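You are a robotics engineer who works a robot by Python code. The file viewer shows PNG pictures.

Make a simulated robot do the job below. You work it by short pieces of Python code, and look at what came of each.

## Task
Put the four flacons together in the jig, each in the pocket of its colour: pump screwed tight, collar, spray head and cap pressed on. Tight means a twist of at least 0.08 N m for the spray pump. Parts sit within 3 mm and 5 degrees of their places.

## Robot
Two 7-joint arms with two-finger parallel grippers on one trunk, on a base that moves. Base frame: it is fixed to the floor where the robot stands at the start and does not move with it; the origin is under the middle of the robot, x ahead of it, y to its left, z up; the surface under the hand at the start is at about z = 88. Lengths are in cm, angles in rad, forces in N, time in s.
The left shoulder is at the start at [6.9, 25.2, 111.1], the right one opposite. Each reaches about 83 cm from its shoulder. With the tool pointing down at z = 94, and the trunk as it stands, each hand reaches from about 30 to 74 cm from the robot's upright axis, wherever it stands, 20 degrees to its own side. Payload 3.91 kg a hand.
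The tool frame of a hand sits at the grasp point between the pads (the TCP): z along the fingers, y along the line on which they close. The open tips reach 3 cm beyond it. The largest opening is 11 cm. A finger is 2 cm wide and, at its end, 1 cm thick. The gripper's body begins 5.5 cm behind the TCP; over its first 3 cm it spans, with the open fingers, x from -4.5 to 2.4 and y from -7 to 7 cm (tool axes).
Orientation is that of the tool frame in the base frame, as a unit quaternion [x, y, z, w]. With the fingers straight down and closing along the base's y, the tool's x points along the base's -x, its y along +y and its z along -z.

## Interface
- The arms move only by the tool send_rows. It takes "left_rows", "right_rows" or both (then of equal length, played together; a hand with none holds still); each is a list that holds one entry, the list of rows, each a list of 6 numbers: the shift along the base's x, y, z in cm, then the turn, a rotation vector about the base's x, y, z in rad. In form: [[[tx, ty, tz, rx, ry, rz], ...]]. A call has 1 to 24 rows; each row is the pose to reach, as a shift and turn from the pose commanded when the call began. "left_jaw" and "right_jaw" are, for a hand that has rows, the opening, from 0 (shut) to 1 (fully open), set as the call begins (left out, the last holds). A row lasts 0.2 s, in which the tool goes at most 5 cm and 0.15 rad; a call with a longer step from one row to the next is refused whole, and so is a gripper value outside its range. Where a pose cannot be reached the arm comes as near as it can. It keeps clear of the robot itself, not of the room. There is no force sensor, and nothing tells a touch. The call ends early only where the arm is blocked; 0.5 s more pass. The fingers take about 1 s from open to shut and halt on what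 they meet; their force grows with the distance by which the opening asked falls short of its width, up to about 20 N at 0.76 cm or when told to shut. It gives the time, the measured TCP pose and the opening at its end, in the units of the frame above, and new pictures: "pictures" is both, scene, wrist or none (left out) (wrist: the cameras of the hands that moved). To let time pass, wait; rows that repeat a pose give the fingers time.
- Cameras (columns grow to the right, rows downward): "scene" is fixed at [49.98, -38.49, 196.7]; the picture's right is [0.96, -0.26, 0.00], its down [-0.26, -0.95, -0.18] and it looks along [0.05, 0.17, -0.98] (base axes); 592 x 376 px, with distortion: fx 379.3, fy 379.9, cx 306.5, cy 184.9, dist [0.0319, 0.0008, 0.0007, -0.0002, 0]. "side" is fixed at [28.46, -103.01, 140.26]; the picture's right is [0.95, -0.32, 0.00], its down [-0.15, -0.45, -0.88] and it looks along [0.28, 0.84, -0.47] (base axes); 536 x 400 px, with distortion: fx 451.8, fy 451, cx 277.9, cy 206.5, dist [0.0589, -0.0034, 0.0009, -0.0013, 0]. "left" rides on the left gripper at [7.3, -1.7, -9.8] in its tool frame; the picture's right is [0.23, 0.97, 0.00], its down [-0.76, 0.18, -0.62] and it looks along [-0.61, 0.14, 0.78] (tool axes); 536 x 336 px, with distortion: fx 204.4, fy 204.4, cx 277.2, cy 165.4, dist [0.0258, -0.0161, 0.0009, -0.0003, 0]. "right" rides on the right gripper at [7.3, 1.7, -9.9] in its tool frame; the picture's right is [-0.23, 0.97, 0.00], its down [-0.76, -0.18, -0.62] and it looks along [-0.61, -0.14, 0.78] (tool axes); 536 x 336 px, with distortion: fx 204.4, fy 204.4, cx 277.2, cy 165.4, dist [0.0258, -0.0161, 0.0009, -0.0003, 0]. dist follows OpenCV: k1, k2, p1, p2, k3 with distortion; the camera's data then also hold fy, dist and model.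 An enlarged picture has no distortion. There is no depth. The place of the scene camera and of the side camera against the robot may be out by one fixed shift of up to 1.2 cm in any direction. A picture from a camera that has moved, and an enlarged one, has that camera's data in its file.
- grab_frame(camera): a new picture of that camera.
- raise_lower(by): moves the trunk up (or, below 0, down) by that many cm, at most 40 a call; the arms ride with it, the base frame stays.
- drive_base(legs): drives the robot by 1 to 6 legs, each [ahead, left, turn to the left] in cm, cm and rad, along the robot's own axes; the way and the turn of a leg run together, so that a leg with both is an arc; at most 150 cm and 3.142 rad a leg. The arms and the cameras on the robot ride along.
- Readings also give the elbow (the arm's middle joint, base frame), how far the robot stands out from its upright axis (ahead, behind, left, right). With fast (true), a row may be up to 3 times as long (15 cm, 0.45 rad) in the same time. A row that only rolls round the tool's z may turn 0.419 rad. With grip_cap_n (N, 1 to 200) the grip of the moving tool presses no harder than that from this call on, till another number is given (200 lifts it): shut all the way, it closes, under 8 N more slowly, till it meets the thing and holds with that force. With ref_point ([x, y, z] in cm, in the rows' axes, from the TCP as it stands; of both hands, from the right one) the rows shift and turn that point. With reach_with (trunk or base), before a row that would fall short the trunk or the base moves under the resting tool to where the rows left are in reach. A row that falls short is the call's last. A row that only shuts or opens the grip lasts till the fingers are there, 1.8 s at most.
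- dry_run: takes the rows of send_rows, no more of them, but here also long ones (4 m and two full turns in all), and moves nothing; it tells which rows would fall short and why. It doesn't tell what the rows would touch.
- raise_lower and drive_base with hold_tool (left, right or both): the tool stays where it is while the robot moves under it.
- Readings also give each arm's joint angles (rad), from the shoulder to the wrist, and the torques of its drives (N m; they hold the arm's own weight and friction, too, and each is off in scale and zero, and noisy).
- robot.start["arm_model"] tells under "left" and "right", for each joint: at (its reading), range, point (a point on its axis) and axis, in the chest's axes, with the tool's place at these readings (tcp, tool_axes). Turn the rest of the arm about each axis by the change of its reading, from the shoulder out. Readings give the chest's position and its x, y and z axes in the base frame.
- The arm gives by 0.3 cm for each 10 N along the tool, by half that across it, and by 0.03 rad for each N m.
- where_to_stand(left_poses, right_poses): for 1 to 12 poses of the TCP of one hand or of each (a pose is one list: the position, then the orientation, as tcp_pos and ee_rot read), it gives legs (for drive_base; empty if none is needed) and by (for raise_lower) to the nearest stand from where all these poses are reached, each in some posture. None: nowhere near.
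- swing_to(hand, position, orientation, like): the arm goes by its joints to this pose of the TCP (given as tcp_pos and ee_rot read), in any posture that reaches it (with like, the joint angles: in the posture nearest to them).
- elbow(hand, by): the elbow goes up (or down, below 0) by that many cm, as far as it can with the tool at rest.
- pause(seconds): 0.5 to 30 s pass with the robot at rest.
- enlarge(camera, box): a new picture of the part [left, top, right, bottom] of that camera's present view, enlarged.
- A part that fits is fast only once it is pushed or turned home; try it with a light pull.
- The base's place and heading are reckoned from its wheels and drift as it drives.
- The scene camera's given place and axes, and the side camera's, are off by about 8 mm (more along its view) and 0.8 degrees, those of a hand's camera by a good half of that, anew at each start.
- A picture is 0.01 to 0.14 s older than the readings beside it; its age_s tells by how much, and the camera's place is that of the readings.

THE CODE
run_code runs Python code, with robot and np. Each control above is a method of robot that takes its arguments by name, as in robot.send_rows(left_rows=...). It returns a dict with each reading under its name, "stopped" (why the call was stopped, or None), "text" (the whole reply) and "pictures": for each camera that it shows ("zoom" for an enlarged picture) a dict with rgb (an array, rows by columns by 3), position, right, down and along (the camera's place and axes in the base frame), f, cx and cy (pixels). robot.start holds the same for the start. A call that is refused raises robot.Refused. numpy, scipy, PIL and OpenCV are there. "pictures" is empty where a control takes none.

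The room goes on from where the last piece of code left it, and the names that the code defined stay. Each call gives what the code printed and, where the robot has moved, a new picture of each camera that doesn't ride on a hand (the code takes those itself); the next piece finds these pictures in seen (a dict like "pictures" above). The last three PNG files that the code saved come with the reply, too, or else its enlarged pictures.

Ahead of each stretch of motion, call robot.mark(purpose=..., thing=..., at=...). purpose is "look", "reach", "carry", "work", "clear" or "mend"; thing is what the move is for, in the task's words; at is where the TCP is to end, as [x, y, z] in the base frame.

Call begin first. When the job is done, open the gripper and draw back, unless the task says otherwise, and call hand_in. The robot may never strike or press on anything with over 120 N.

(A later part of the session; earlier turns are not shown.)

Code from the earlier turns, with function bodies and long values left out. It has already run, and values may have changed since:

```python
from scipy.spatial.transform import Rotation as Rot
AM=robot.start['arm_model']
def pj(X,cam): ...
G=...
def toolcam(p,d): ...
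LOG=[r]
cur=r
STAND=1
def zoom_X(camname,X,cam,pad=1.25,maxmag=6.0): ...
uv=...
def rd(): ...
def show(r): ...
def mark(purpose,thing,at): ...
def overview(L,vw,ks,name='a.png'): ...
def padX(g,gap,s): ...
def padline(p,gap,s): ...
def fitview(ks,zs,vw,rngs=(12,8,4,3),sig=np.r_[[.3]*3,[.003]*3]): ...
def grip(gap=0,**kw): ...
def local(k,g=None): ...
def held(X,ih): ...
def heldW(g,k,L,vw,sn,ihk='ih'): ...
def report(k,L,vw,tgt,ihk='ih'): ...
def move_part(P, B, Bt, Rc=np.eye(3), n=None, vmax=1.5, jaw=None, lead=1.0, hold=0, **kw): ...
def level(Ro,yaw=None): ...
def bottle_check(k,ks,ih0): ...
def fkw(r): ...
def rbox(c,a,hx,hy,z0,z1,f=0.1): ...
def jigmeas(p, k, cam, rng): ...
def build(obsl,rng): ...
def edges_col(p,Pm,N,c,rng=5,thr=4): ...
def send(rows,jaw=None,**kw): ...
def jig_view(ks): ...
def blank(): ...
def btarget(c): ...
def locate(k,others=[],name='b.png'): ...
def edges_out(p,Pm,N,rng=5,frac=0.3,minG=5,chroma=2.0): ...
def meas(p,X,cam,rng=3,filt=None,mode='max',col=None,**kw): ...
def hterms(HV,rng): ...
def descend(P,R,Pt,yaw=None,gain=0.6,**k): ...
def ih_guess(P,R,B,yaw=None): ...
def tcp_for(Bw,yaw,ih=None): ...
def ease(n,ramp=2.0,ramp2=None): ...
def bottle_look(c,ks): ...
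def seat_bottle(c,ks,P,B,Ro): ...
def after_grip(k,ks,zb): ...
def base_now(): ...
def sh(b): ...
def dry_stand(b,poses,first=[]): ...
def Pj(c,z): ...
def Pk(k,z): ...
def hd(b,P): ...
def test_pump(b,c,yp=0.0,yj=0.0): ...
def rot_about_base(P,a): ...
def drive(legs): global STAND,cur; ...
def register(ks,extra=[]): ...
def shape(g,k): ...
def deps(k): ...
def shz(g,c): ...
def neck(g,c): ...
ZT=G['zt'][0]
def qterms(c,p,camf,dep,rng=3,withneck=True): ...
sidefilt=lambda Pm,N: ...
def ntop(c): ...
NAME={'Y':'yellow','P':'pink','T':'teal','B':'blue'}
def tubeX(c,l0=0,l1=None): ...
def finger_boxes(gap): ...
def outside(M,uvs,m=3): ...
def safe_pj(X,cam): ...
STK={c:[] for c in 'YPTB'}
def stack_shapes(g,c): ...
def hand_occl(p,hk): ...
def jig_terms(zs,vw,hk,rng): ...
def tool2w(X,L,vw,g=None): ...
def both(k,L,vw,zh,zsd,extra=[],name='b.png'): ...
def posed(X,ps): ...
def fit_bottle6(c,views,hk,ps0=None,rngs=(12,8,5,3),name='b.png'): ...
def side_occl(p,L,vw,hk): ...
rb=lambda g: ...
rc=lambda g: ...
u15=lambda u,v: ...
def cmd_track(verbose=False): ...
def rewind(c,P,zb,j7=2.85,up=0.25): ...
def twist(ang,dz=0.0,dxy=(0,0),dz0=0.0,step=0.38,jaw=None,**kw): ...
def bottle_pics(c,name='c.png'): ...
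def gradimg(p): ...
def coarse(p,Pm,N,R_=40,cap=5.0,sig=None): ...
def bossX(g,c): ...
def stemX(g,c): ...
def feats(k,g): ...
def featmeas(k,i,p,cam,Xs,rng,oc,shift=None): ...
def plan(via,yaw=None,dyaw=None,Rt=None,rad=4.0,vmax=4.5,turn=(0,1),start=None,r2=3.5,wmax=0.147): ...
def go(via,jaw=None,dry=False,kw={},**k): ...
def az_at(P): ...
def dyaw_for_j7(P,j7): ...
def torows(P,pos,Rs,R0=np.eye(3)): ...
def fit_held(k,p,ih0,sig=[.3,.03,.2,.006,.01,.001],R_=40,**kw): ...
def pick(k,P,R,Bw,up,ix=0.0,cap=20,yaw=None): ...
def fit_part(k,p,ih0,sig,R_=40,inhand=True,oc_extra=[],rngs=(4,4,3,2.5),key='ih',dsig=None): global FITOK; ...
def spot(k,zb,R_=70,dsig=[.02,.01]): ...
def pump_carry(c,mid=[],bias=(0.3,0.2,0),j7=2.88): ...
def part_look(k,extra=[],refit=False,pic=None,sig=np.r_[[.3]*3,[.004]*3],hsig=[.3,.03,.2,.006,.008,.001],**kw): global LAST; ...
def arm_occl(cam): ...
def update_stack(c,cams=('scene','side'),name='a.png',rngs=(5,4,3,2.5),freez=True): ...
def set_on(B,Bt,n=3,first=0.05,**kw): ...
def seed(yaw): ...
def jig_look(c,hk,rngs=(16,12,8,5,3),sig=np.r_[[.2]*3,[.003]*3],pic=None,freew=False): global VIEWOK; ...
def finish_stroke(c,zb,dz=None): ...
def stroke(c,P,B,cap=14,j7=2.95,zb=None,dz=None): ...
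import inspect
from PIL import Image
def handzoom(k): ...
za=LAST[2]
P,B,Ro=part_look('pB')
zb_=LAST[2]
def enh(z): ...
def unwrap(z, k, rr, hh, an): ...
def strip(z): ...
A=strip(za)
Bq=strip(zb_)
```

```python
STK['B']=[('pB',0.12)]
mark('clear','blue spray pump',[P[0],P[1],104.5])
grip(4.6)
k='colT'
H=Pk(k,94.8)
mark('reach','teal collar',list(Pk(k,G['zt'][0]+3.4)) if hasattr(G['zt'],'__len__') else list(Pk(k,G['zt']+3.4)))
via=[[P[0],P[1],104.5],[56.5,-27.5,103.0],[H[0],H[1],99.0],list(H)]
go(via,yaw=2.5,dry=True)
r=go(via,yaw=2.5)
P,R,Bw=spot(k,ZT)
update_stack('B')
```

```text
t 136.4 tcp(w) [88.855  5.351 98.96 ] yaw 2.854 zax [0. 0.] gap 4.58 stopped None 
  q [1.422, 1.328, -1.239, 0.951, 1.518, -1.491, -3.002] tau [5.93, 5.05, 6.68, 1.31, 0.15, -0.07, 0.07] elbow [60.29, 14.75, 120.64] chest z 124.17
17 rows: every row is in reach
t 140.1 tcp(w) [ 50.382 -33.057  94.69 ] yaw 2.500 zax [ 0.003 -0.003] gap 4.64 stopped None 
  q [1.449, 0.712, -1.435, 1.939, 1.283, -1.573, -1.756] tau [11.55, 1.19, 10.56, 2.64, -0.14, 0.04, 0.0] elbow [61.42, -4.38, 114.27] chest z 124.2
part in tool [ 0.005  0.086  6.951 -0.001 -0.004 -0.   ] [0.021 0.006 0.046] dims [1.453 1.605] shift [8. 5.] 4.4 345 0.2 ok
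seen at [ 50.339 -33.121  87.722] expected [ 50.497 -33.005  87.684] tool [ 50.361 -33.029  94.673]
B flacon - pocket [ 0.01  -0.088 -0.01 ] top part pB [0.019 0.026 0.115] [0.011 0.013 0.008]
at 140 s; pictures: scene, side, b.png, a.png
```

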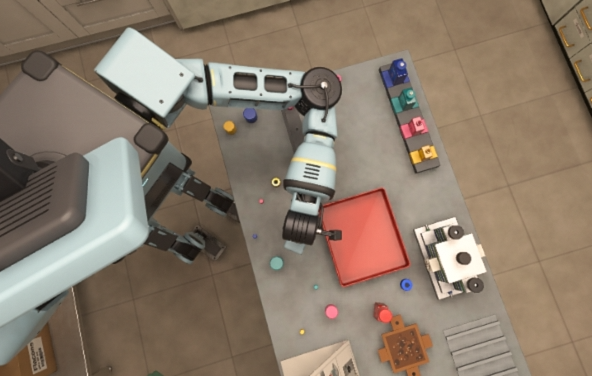

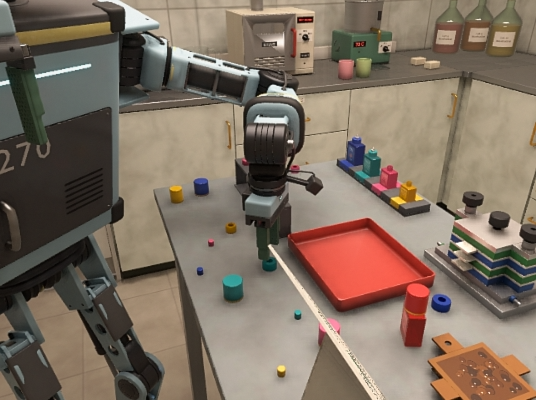

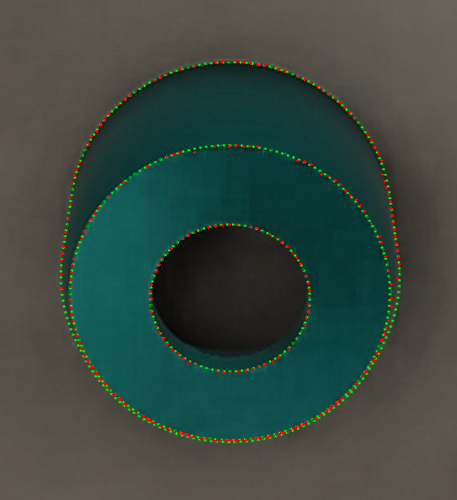

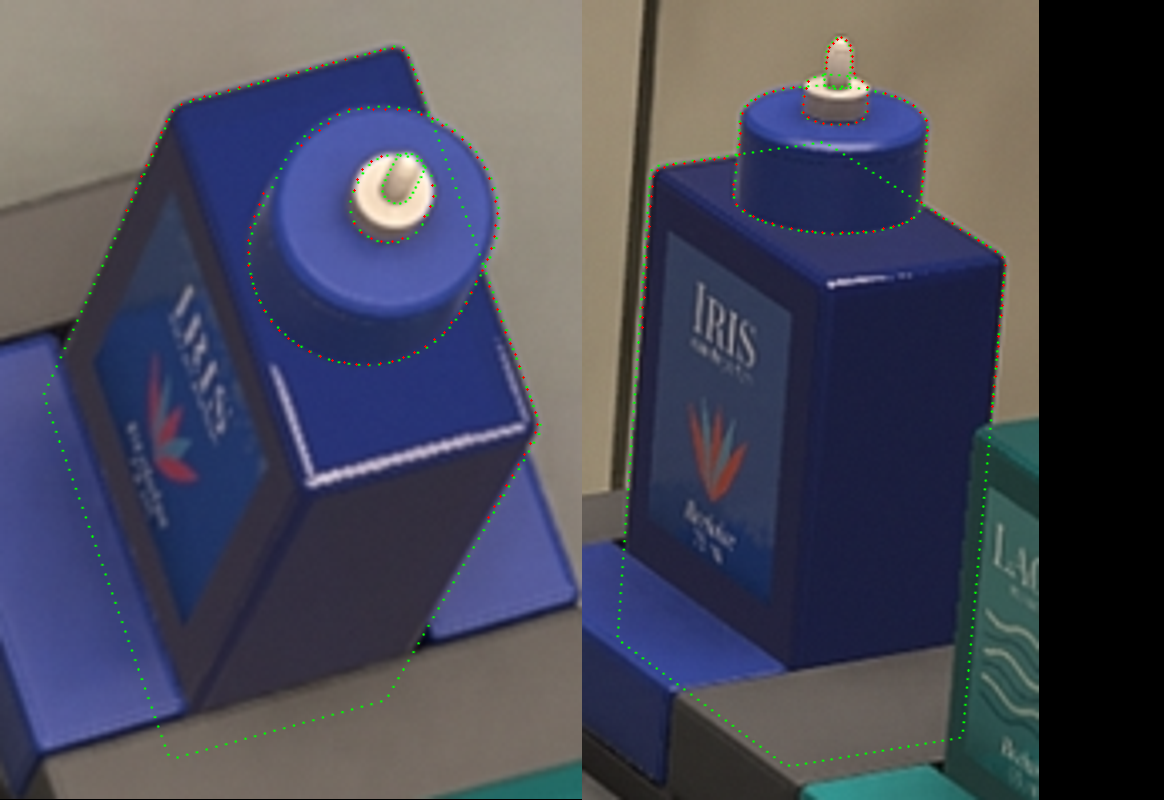

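```python
pick(k,P,R,Bw,0.4,ix=0.0,cap=20)
print(G['ih'],FITOK)
```

```text
t 141.1 tcp(w) [ 50.452 -33.025  91.21 ] yaw 2.502 zax [0. 0.] gap 4.64 stopped None 
  q [1.403, 0.702, -1.484, 1.897, 1.227, -1.506, -1.77] tau [11.5, 1.61, 10.22, 3.03, -0.16, 0.03, 0.12] elbow [60.8, -4.71, 113.13] chest z 124.25
t 141.9 tcp(w) [ 50.442 -33.036  91.22 ] yaw 2.502 zax [ 0.001 -0.003] gap 2.82 stopped None 
  q [1.403, 0.702, -1.484, 1.897, 1.227, -1.506, -1.77] tau [11.39, 1.42, 10.12, 2.51, -0.04, -0.01, 0.05] elbow [60.8, -4.71, 113.13] chest z 124.25
part in tool [ 0.062  0.016  3.446 -0.001 -0.002 -0.   ] [0.01  0.005 0.015] dims [1.453 1.605] shift [ 0. -5.] 4.0 302 0.25 ok
[ 0.062  0.016  3.446 -0.001 -0.002 -0.   ] True
at 142 s; pictures: scene, side, c.png
```

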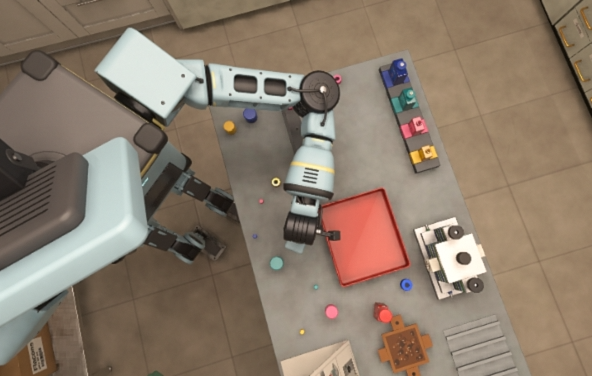

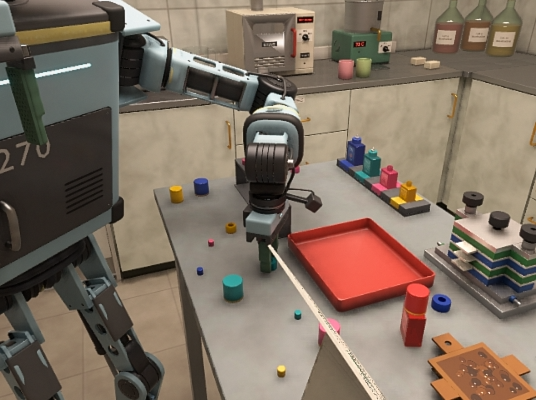

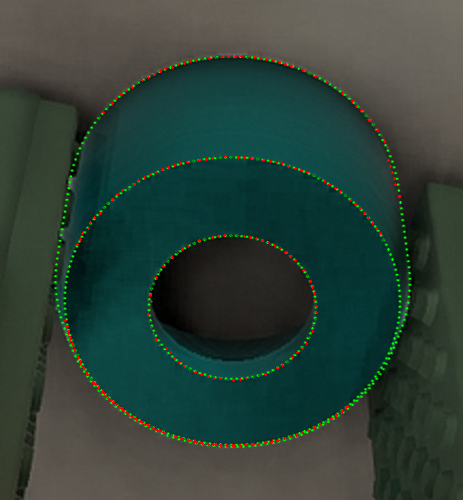

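```python
BIAS={2:np.array([0.26,0.23,0.0])}
PN={'col':'collar','h':'spray head','cap':'cap','p':'spray pump'}
def nm(k): return NAME[k[-1]]+' '+PN[k[:-1]]
def tcpw():
    x=rd(); return np.array(x[0]) if isinstance(x,tuple) else x
print(rd())
def carry(k,gapz,yaw,mid=[],zl=102.5,over=4.0,zf=0.1,dry=False,**kw):
    c=k[-1]; q=G['q'+c]
    Pt=tcp_for(np.array([q[0],q[1],shz(G,c)+gapz]),yaw)-BIAS.get(STAND,np.zeros(3))
    P0=tcpw()
    via=[[P0[0],P0[1],zl]]+list(mid)+[[Pt[0],Pt[1],Pt[2]+over],list(Pt)]
    if not dry: mark('carry',nm(k),[Pt[0],Pt[1],Pt[2]-gapz+zf])
    print(np.round(via,2))
    return go(via,yaw=yaw,dry=dry,**kw)
print(NAME)
carry('colT',0.13+1.3+0.5,2.95,dry=True)
```

```text
(array([ 50.442, -33.036,  91.22 ]), array([[ 0.802, -0.597,  0.001],
       [-0.597, -0.802, -0.003],
       [ 0.003,  0.001, -1.   ]]))
{'Y': 'yellow', 'P': 'pink', 'T': 'teal', 'B': 'blue'}
[[ 50.44 -33.04 102.5 ]
 [ 89.12  -3.14 104.2 ]
 [ 89.12  -3.14 100.2 ]]
17 rows: every row is in reach
at 142 s; pictures: scene, side
```

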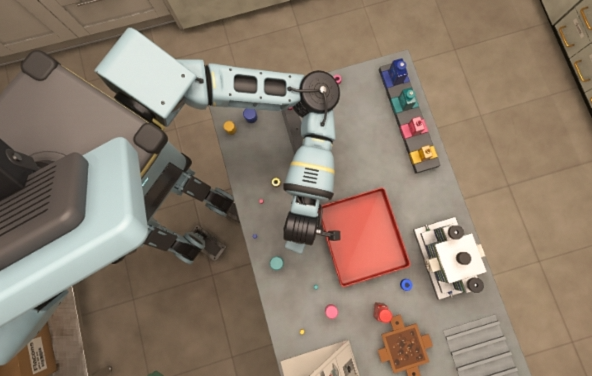

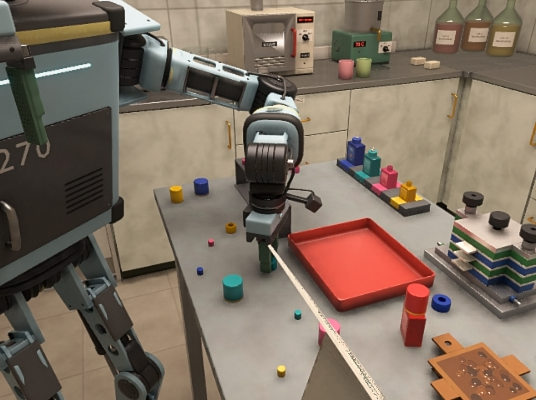

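```python
carry('colT',0.13+1.3+0.5,2.95,over=5.0)
P,B,Ro=part_look('colT',refit=True)
print(VIEWOK,FITOK)
```

```text
[[ 50.44 -33.04 102.5 ]
 [ 89.12  -3.14 105.2 ]
 [ 89.12  -3.14 100.2 ]]
t 145.9 tcp(w) [ 88.998  -3.118 100.22 ] yaw 2.949 zax [0.    0.002] gap 2.82 stopped None 
  q [1.527, 1.175, -1.283, 0.93, 1.464, -1.541, -2.777] tau [9.59, 3.24, 7.97, 1.46, -0.05, 0.04, 0.08] elbow [61.76, 10.0, 120.25] chest z 124.11
v66 [-0.228 -0.466 -0.335 -0.011 -0.     0.001] seed [-0.341 -0.498 -0.287] inliers 334 392 ok [('jlB', 9, 0.22), ('jrB', 75, 0.31), ('jrT', 100, 0.31), ('jlP', 14, 0.12), ('jrP', 78, 0.44), ('jlY', 47, 0.28), ('jrY', 80, 0.41), ('qY', 86, 1.11), ('qP', 105, 0.49), ('qT', 48, 0.22), ('qB', 76, 1.07)]
part in tool [ 0.076  0.016  3.426  0.001 -0.002 -0.   ] [0.01  0.005 0.015] dims [1.453 1.605] shift [0. 0.] 3.8 306 0.26 ok
tool [ 89.416  -2.928 100.117] yaw 2.9486 | part bottom [89.45 -2.95 96.69] axis [ 0.012 -0.002] yaw 2.9486 | target - part [-0.013  0.015]
bottom above shoulder 1.864
True True
at 146 s; pictures: scene, side, b.png
```

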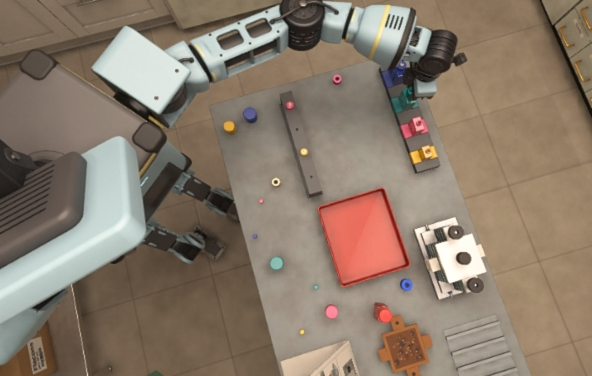

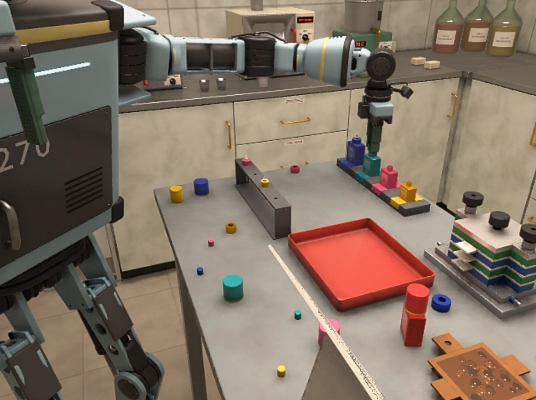

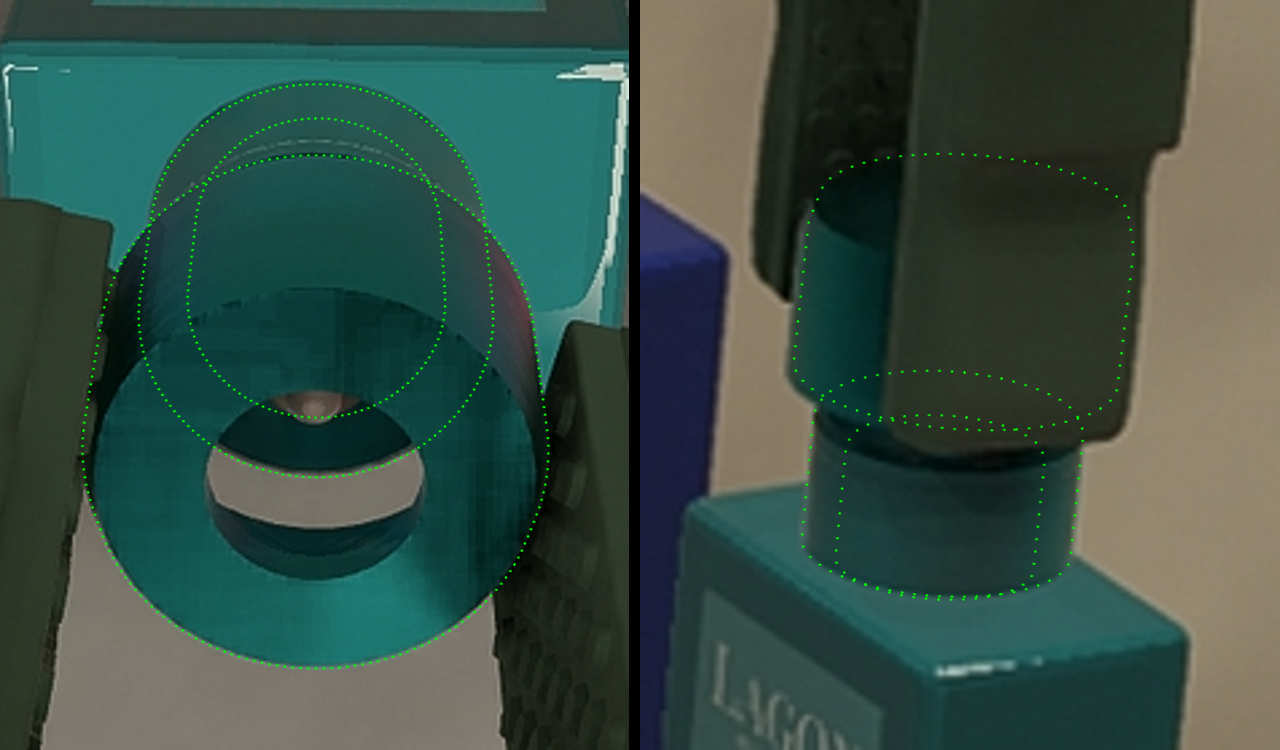

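```python
def tgt(c,z): return np.array([G['q'+c][0],G['q'+c][1],shz(G,c)+z])
mark('work','teal collar',[P[0],P[1],P[2]-1.76])
Bt=tgt('T',-0.1); Bt[:2]=B[:2]
set_on(B,Bt,n=6)
P,B,Ro=part_look('colT',refit=True)
print(VIEWOK,FITOK)
```

```text
t 147.5 tcp(w) [89.149 -3.166 98.53 ] yaw 2.949 zax [0.006 0.001] gap 2.82 stopped None 
  q [1.489, 1.169, -1.279, 0.922, 1.47, -1.499, -2.779] tau [6.3, 2.92, 5.48, 1.91, 0.34, -0.28, 0.04] elbow [61.92, 10.07, 119.55] chest z 124.23
v67 [-0.247 -0.555 -0.402 -0.009 -0.    -0.001] seed [-0.321 -0.493 -0.296] inliers 326 407 ok [('jlB', 9, 0.15), ('jrB', 75, 0.32), ('jrT', 112, 0.23), ('jlP', 14, 0.24), ('jrP', 80, 0.55), ('jlY', 45, 0.23), ('jrY', 82, 0.54), ('qY', 88, 1.0), ('qP', 104, 0.35), ('qT', 37, 0.68), ('qB', 85, 0.93)]
part in tool [0.076 0.017 3.425 0.    0.002 0.   ] [0.009 0.005 0.013] dims [1.453 1.605] shift [-1.  0.] 4.1 334 0.25 ok
tool [89.388 -2.901 98.478] yaw 2.9501 | part bottom [89.445 -2.932 95.053] axis [0.003 0.001] yaw 2.9501 | target - part [-0.007 -0.003]
bottom above shoulder 0.228
True True
at 148 s; pictures: scene, side, b.png
```

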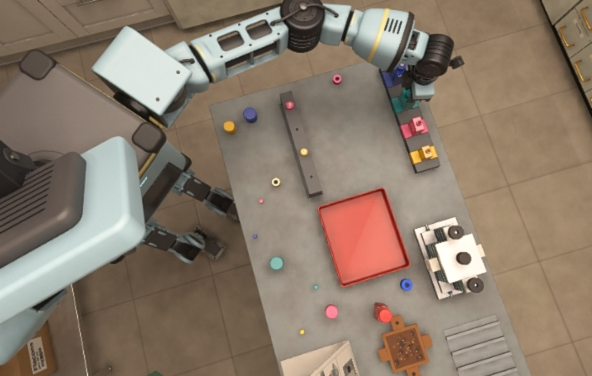

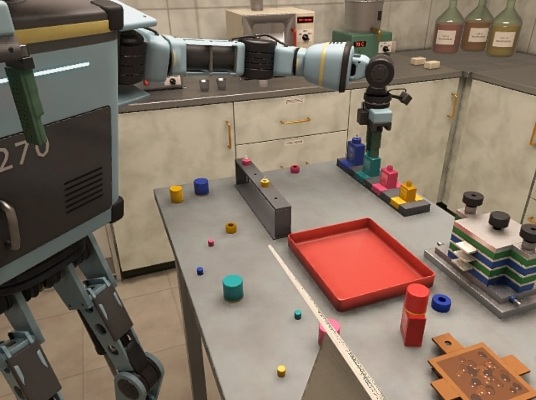

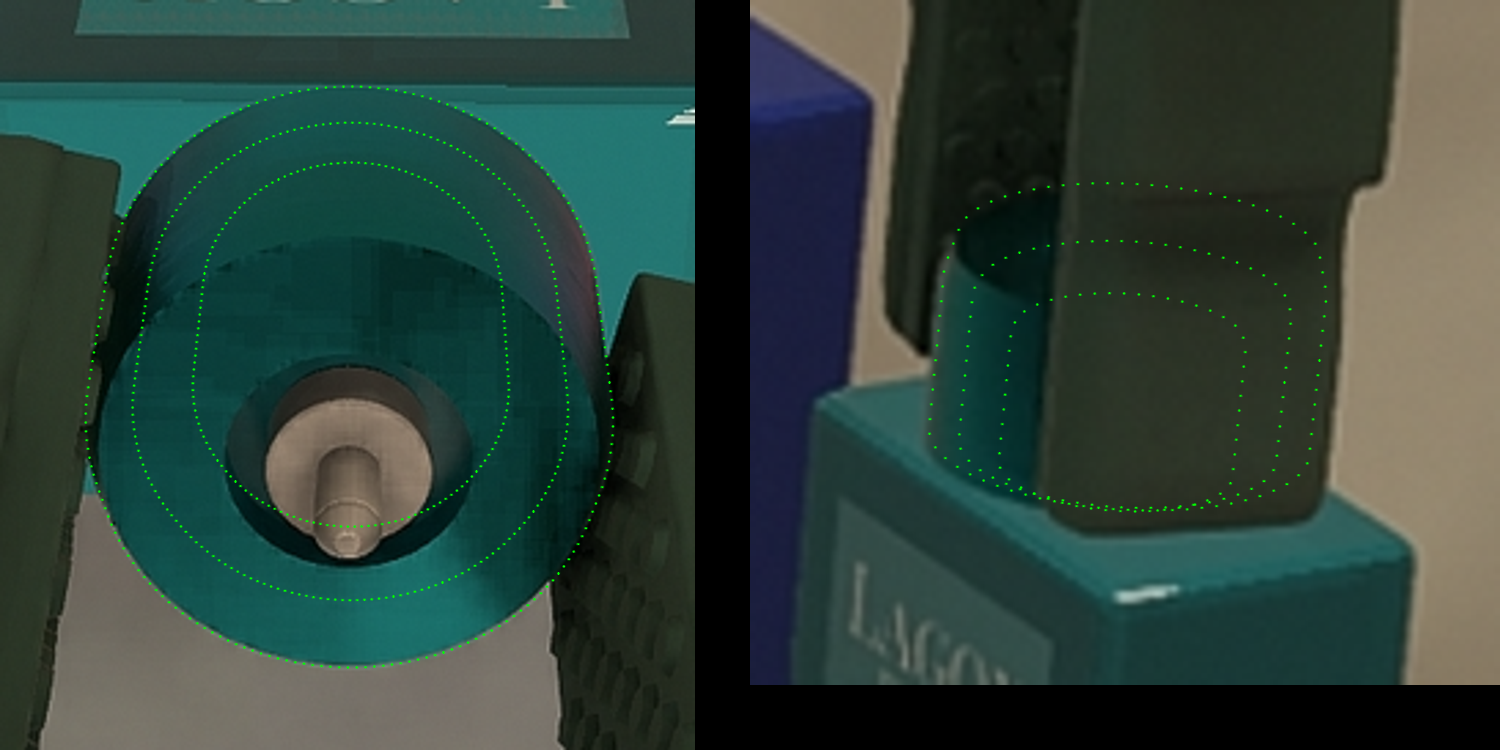

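```python
def dz_rows(dz,n=3): return [[0,0,float(dz*e),0,0,0] for e in np.arange(1,n+1)/n]
send(dz_rows(-0.55,3))
P,B,Ro=part_look('colT',refit=True)
print(VIEWOK,FITOK)
```

```text
t 148.3 tcp(w) [89.05  -3.217 98.47 ] yaw 2.951 zax [ 0.006 -0.001] gap 2.82 stopped None 
  q [1.485, 1.166, -1.278, 0.915, 1.47, -1.496, -2.78] tau [4.94, 2.43, 3.64, 1.71, 0.4, -0.22, 0.09] elbow [61.51, 9.99, 119.69] chest z 124.25
v68 [-0.329 -0.291 -0.234 -0.01   0.002 -0.001] seed [-0.309 -0.503 -0.312] inliers 339 404 ok [('jlB', 8, 0.28), ('jrB', 75, 0.38), ('jrT', 112, 0.37), ('jlP', 14, 0.3), ('jrP', 80, 0.55), ('jlY', 45, 0.33), ('jrY', 80, 0.66), ('qY', 76, 1.05), ('qP', 104, 0.44), ('qT', 30, 0.32), ('qB', 67, 0.95)]
part in tool [ 0.076  0.016  3.307 -0.    -0.004  0.   ] [0.009 0.005 0.013] dims [1.453 1.605] shift [0. 3.] 4.0 334 0.27 ok
tool [89.413 -2.9   98.354] yaw 2.9528 | part bottom [89.473 -2.934 95.047] axis [0.007 0.   ] yaw 2.9528 | target - part [-0.035 -0.001]
bottom above shoulder 0.221
True True
at 148 s; pictures: scene, side, b.png
```

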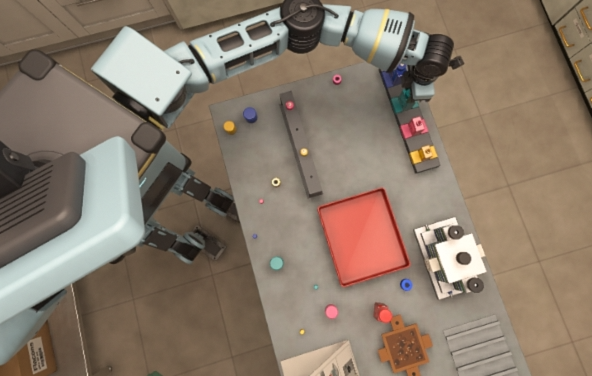

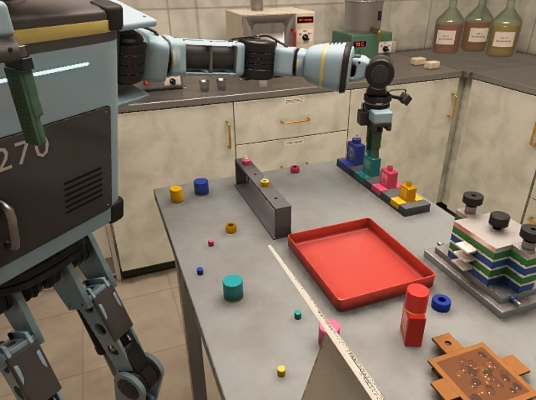

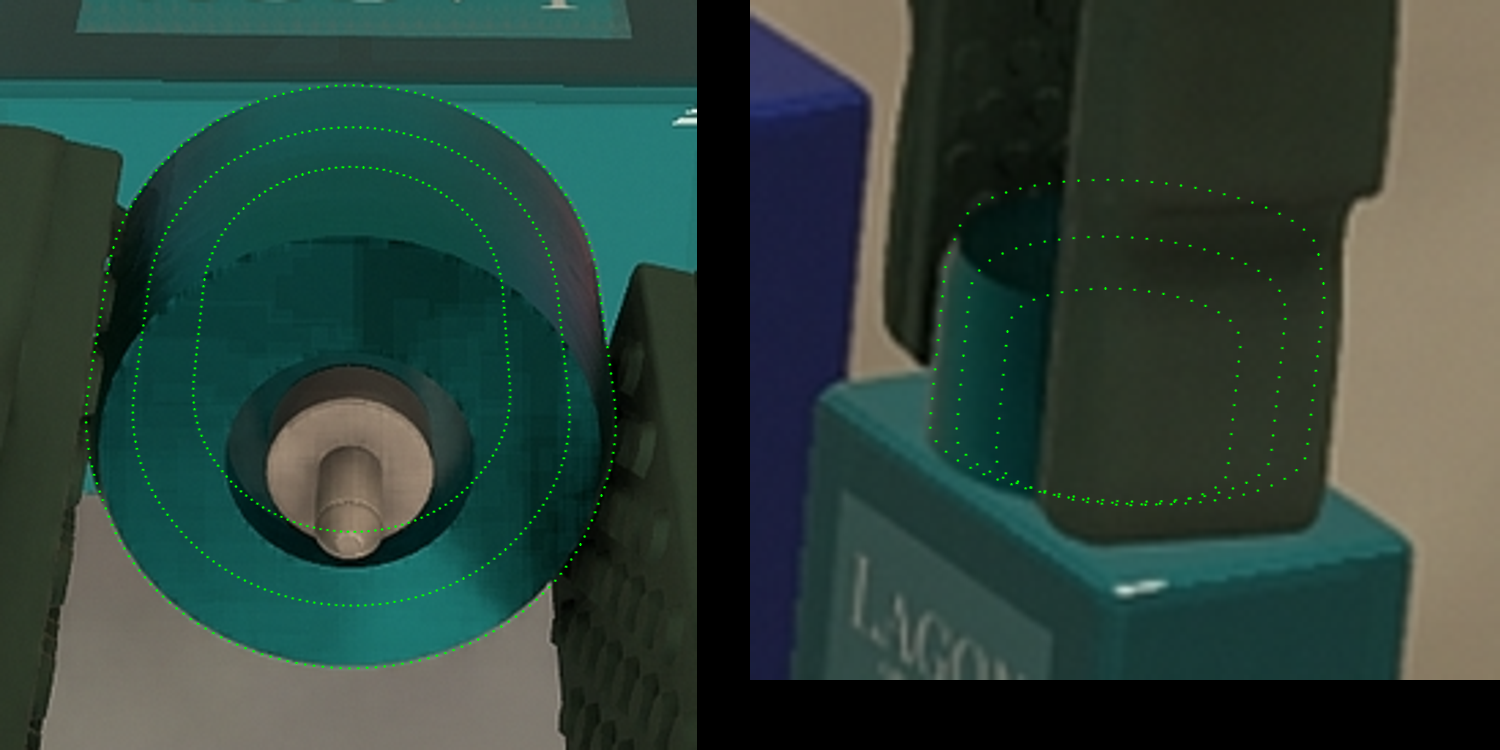

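```python
print([k for k in cur.keys()])
def arm_J(q):
    A=AM['left']; pts=np.array(A['point'],float); ax=np.array(A['axis'],float); q0=np.array(A['at'],float)
    Rm=np.eye(3); t=np.zeros(3); Ps=[];As=[]
    for i in range(7):
        p=Rm@pts[i]+t; a=Rm@ax[i]; Ps.append(p);As.append(a)
        Ri=Rot.from_rotvec(a*(q[i]-q0[i])).as_matrix()
        t=Ri@(t-p)+p; Rm=Ri@Rm
    tcp=Rm@np.array(A['tcp'],float)+t
    return np.array([np.cross(a,tcp-p)/100 for p,a in zip(Ps,As)]),np.array(As)
q_=[1.485,1.166,-1.278,0.915,1.47,-1.496,-2.78]
J,As=arm_J(q_); print(np.round(J,3))
t0=np.array([9.59,3.24,7.97,1.46,-0.05,0.04,0.08])
for t1 in ([6.3,2.92,5.48,1.91,0.34,-0.28,0.04],[4.94,2.43,3.64,1.71,0.4,-0.22,0.09]):
    F=np.linalg.lstsq(J[:6],(t0-np.array(t1))[:6],rcond=None)[0]; print(F, J@F-(t0-np.array(t1)))
print(len(LOG),type(LOG[-1]))
```

```text
['stopped', 'text', 'time', 'left_tcp_pos', 'left_ee_rot', 'left_finger_gap', 'left_joint angles', 'left_joint torques', 'left_elbow', 'right_tcp_pos', 'right_ee_rot', 'right_finger_gap', 'right_joint angles', 'right_joint torques', 'right_elbow', "left joints allow a turn about the tool's z of", 'trunk travel left (down, up)', 'robot x, y, heading', 'stands out', 'chest position', 'chest axes', 'pictures']
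[[ 0.149  0.     0.487]
 [-0.403  0.498  0.035]
 [ 0.124 -0.042  0.289]
 [ 0.123 -0.295  0.057]
 [ 0.048 -0.183  0.011]
 [ 0.178  0.05   0.042]
 [ 0.    -0.     0.   ]]
[1.758 2.086 6.571] [ 0.171  0.238 -0.463  0.428  0.165  0.373 -0.04 ]
[ 0.719  1.849 10.64 ] [ 0.637  0.19  -1.246  0.404  0.262  0.407  0.01 ]
80 <class 'dict'>
at 148 s; pictures: none, as the robot has not moved
```

```python
def force(t0):
    q=np.array(cur['left_joint angles']); J,_=arm_J(q); d=np.array(t0)-np.array(cur['left_joint torques'])
    w=np.array([1,1,1,1,2,2.])
    F=np.linalg.lstsq(J[:6]*w[:,None],d[:6]*w,rcond=None)[0]
    print('force est',np.round(F,1),'by j1,j3',round(d[0]/J[0,2],1),round(d[2]/J[2,2],1)); return F
send(dz_rows(-0.5,3)); force(t0)
print(cur['text'][:600])
P,B,Ro=part_look('colT',refit=True)
print(VIEWOK,FITOK)
```

```text
t 149.0 tcp(w) [89.06  -3.227 98.46 ] yaw 2.953 zax [ 0.008 -0.001] gap 2.82 stopped None 
  q [1.485, 1.162, -1.276, 0.908, 1.468, -1.494, -2.784] tau [2.3, -0.04, 1.58, 2.18, 0.49, 0.3, 0.11] elbow [62.22, 9.55, 119.92] chest z 124.1
force est [-5.3  1.8 18.4] by j1,j3 14.9 22.2
time: 149.0
left_tcp_pos: [89.25, -4.21, 98.46]
left_ee_rot: [0.995, -0.102, 0.004, 0.0]
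left_finger_gap: 2.82
left_joint angles: [1.485, 1.162, -1.276, 0.908, 1.468, -1.494, -2.784]
left_joint torques: [2.3, -0.04, 1.58, 2.18, 0.49, 0.3, 0.11]
left_elbow: [62.22, 9.55, 119.92]
right_tcp_pos: [14.53, -56.85, 127.2]
right_ee_rot: [0.405, 0.914, 0.0, 0.0]
right_finger_gap: 10.98
right_joint angles: [-0.108, 2.395, 0.747, 1.991, -0.771, 1.466, -2.313]
right_joint torques: [10.62, 5.61, 5.49, -4.63, 0.01, 0.08, 0.03]
right_elbow: [-16.17, -54.69, 147.39]
left joints allow a turn about the tool's z
v69 [-0.354 -0.287 -0.233 -0.01   0.002 -0.   ] seed [-0.311 -0.475 -0.302] inliers 365 400 ok [('jlB', 8, 0.17), ('jrB', 75, 0.27), ('jrT', 110, 0.45), ('jlP', 14, 0.42), ('jrP', 80, 0.42), ('jlY', 45, 0.26), ('jrY', 80, 0.56), ('qY', 86, 1.1), ('qP', 104, 0.47), ('qT', 25, 0.1), ('qB', 59, 1.02)]
part in tool [ 0.077  0.015  3.295 -0.001 -0.006 -0.   ] [0.009 0.005 0.013] dims [1.453 1.605] shift [0. 0.] 4.1 332 0.26 ok
tool [89.42  -2.899 98.337] yaw 2.9531 | part bottom [89.485 -2.937 95.042] axis [0.008 0.   ] yaw 2.9531 | target - part [-0.048  0.001]
bottom above shoulder 0.216
True True
at 149 s; pictures: scene, side, b.png
```

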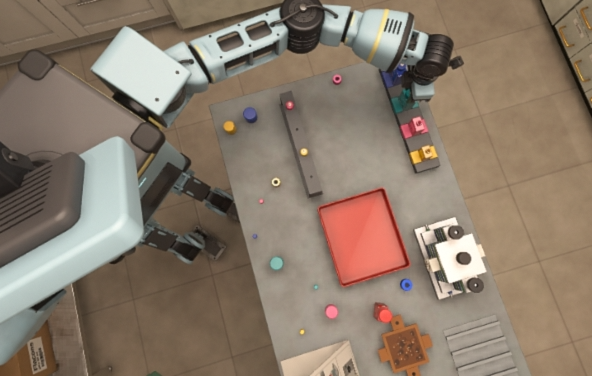

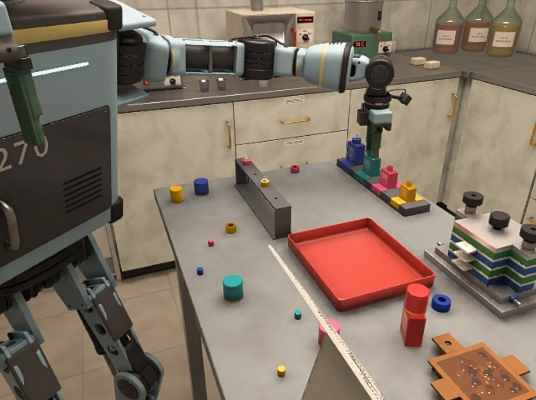

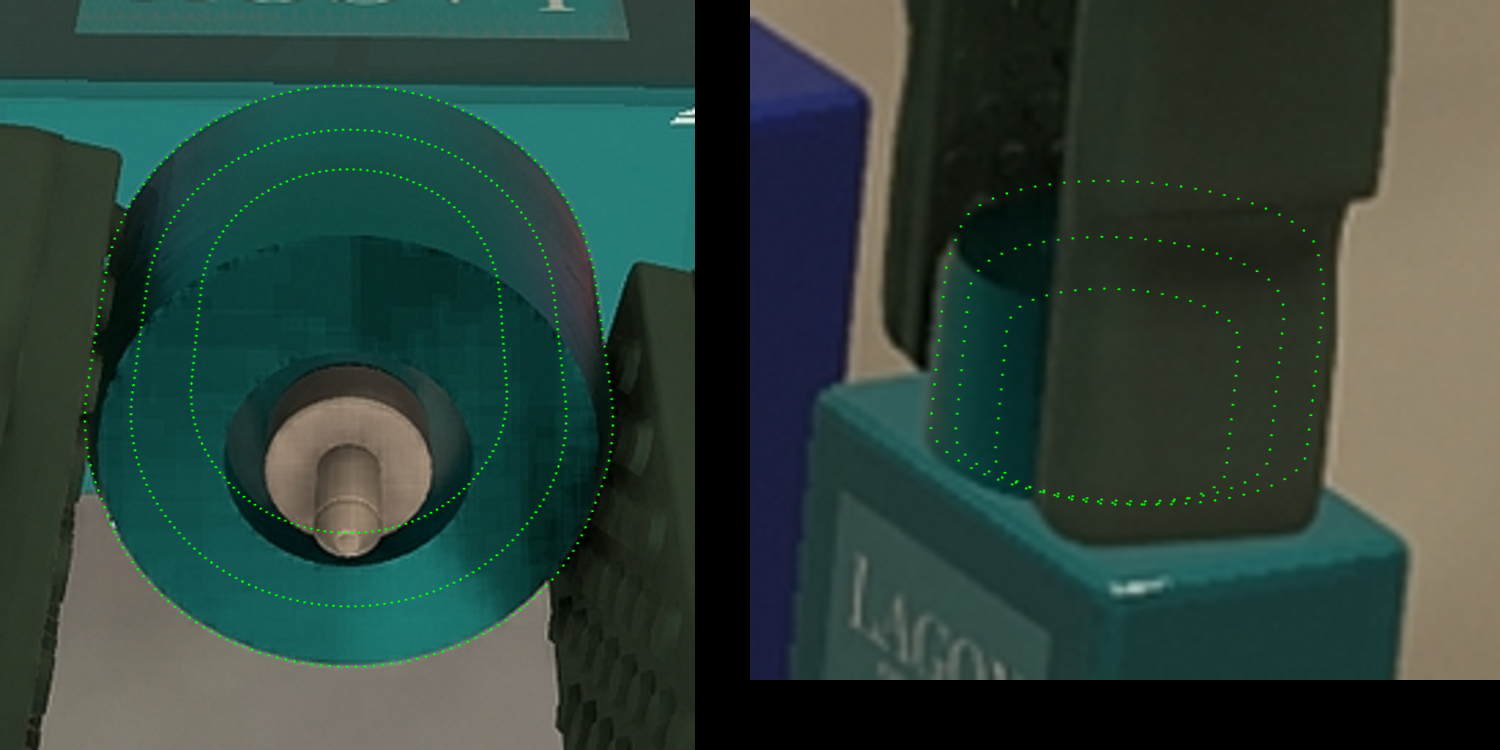

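```python
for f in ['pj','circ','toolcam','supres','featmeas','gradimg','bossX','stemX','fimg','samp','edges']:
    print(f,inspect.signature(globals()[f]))
print(G['boss'],G['stem'],G['hole'],G['dpT'],G['dcolT'],G['top'],G['sp'],G['ps'])
L=LAST[1]
def cir(r,z,n=90): a=np.linspace(0,2*np.pi,n,endpoint=False); return np.stack([r*np.cos(a),r*np.sin(a),np.full(n,z)],1)
cam0=toolcam(L,G['c_left'])
X=held(np.vstack([cir(0.8,1.6),cir(0.3,2.5)]),G['ih'])
zs_=[zoom_X('left',X,cam0) for i in range(6)]
z=dict(zs_[0]); z['rgb']=np.mean([a['rgb'].astype(float) for a in zs_],0)
cz=toolcam(z,G['c_left'])
print(z['rgb'].shape,z['f'])
import cv2
def draw(z,cz,curves,ih,box,sc=5,gain=2.0,name='a.png'):
    x0,y0,x1,y1=box
    im=np.clip(z['rgb'][y0:y1,x0:x1].astype(float)*gain,0,255).astype(np.uint8)
    im=cv2.resize(im,None,fx=sc,fy=sc,interpolation=cv2.INTER_CUBIC); im0=im.copy()
    for Xc,col in curves:
        uv=pj(cz,held(Xc,ih))
        for u,v in uv: cv2.circle(im,(int(round((u-x0+0.5)*sc-0.5)),int(round((v-y0+0.5)*sc-0.5))),1,col,-1)
    Image.fromarray(np.hstack([im0,im])).save(name)
uv=pj(cz,X); bx=[int(uv[:,0].min())-3,int(uv[:,1].min())-3,int(uv[:,0].max())+3,int(uv[:,1].max())+3]; print(bx)
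bx=[max(bx[0],0),max(bx[1],0),bx[2],bx[3]]
rt=1.3-0.08
draw(z,cz,[(cir(0.675,1.605),(255,0,0)),(cir(0.675,1.305),(255,255,0)),(cir(0.44,rt),(0,255,0)),(cir(0.44,rt+0.44),(0,255,0)),(cir(0.176,rt+0.44,40),(0,0,255))],G['ih'],bx)
```

```text
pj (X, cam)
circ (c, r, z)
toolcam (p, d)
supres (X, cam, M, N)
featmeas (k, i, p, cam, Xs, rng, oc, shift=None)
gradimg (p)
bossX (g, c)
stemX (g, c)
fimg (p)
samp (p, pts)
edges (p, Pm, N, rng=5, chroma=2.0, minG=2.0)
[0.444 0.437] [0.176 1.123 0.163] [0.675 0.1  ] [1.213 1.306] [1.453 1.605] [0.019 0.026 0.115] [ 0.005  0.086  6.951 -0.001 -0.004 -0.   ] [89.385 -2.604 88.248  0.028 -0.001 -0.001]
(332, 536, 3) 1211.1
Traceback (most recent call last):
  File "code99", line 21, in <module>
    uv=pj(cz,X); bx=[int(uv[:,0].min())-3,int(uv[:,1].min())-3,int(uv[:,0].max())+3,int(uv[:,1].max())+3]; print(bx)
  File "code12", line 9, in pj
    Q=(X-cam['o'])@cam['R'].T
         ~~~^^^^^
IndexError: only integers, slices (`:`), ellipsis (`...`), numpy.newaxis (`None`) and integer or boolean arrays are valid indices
at 149 s; pictures: 913_zoom.png, 914_zoom.png, 915_zoom.png
```

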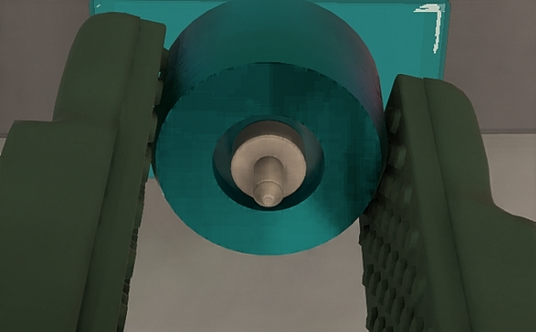

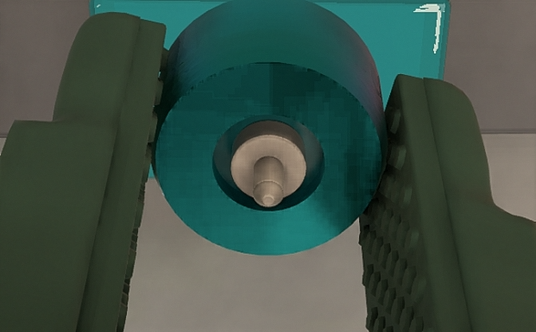

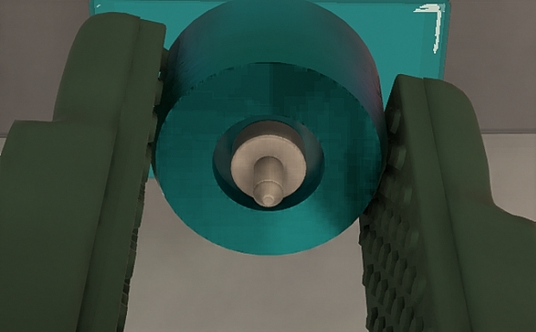

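```python
def draw(z,cz,curves,ih,box,sc=5,gain=2.0,name='a.png'):
    x0,y0,x1,y1=box
    im=np.clip(z['rgb'][y0:y1,x0:x1].astype(float)*gain,0,255).astype(np.uint8)
    im=cv2.resize(im,None,fx=sc,fy=sc,interpolation=cv2.INTER_CUBIC); im0=im.copy()
    for Xc,col in curves:
        uv=pj(held(Xc,ih) if ih is not None else Xc,cz)
        for u,v in uv: cv2.circle(im,(int(round((u-x0+0.5)*sc-0.5)),int(round((v-y0+0.5)*sc-0.5))),1,col,-1)
    Image.fromarray(np.hstack([im0,im])).save(name)
bx=[200,100,336,225]
rt=1.3-0.08
draw(z,cz,[(cir(0.675,1.605),(255,0,0)),(cir(0.675,1.305),(255,255,0)),(cir(0.444,rt),(0,255,0)),(cir(0.444,rt+0.44),(0,255,0)),(cir(0.176,rt+0.44,40),(0,0,255))],G['ih'],bx)
```

```text
at 149 s; pictures: a.png
```

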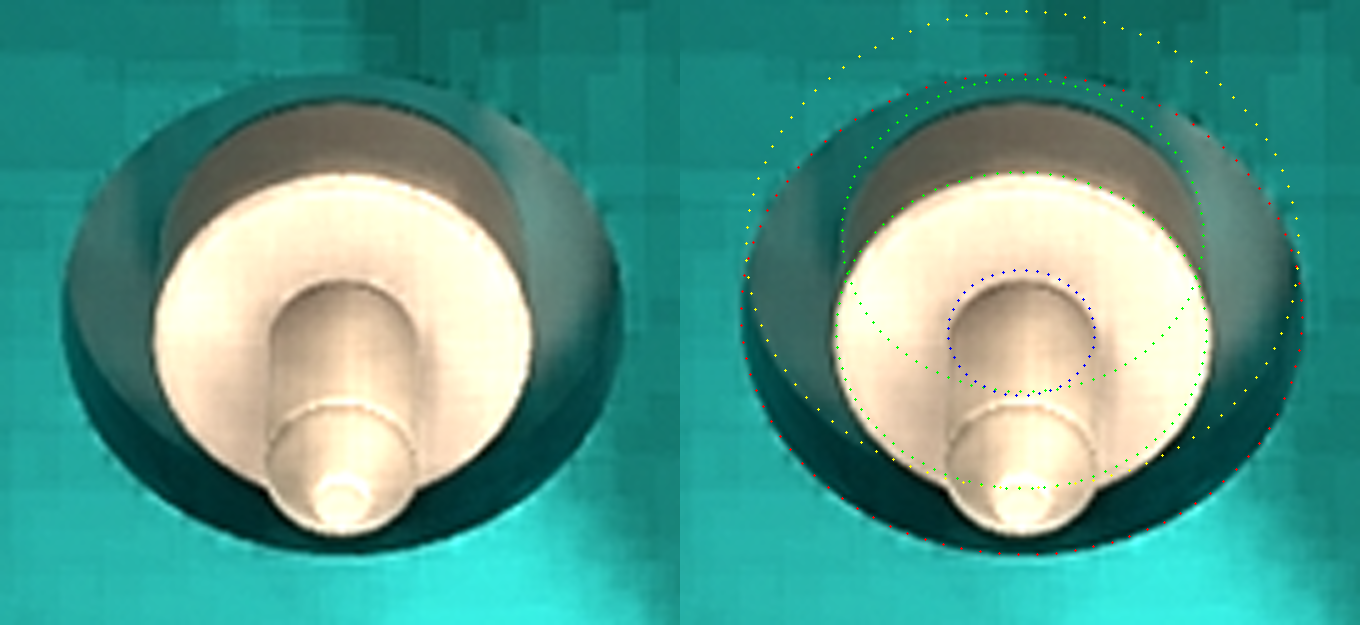

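```python
send(dz_rows(1.65,4)); force(t0)
P,B,Ro=part_look('colT',refit=True)
print(VIEWOK,FITOK)
```

```text
t 150.3 tcp(w) [89.218 -3.095 98.85 ] yaw 2.951 zax [0.002 0.002] gap 2.82 stopped None 
  q [1.494, 1.169, -1.271, 0.92, 1.464, -1.515, -2.782] tau [10.6, 3.8, 8.75, 1.8, -0.13, -0.13, 0.07] elbow [61.76, 9.92, 119.95] chest z 124.21
force est [ 1.5  0.3 -2.8] by j1,j3 -2.1 -2.7
v70 [-0.129 -0.46  -0.282 -0.011  0.001 -0.   ] seed [-0.317 -0.453 -0.294] inliers 368 396 ok [('jlB', 8, 0.26), ('jrB', 75, 0.34), ('jrT', 105, 0.31), ('jlP', 14, 0.29), ('jrP', 80, 0.47), ('jlY', 45, 0.24), ('jrY', 80, 0.48), ('qY', 83, 1.13), ('qP', 104, 0.48), ('qT', 46, 1.3), ('qB', 78, 1.11)]
part in tool [ 0.08   0.016  3.302 -0.     0.     0.   ] [0.009 0.005 0.013] dims [1.453 1.605] shift [-1.  0.] 4.2 330 0.25 ok
tool [89.439 -2.876 98.774] yaw 2.95 | part bottom [89.486 -2.906 95.471] axis [ 0.008 -0.001] yaw 2.95 | target - part [-0.048 -0.03 ]
bottom above shoulder 0.645
True True
at 150 s; pictures: scene, side, b.png
```

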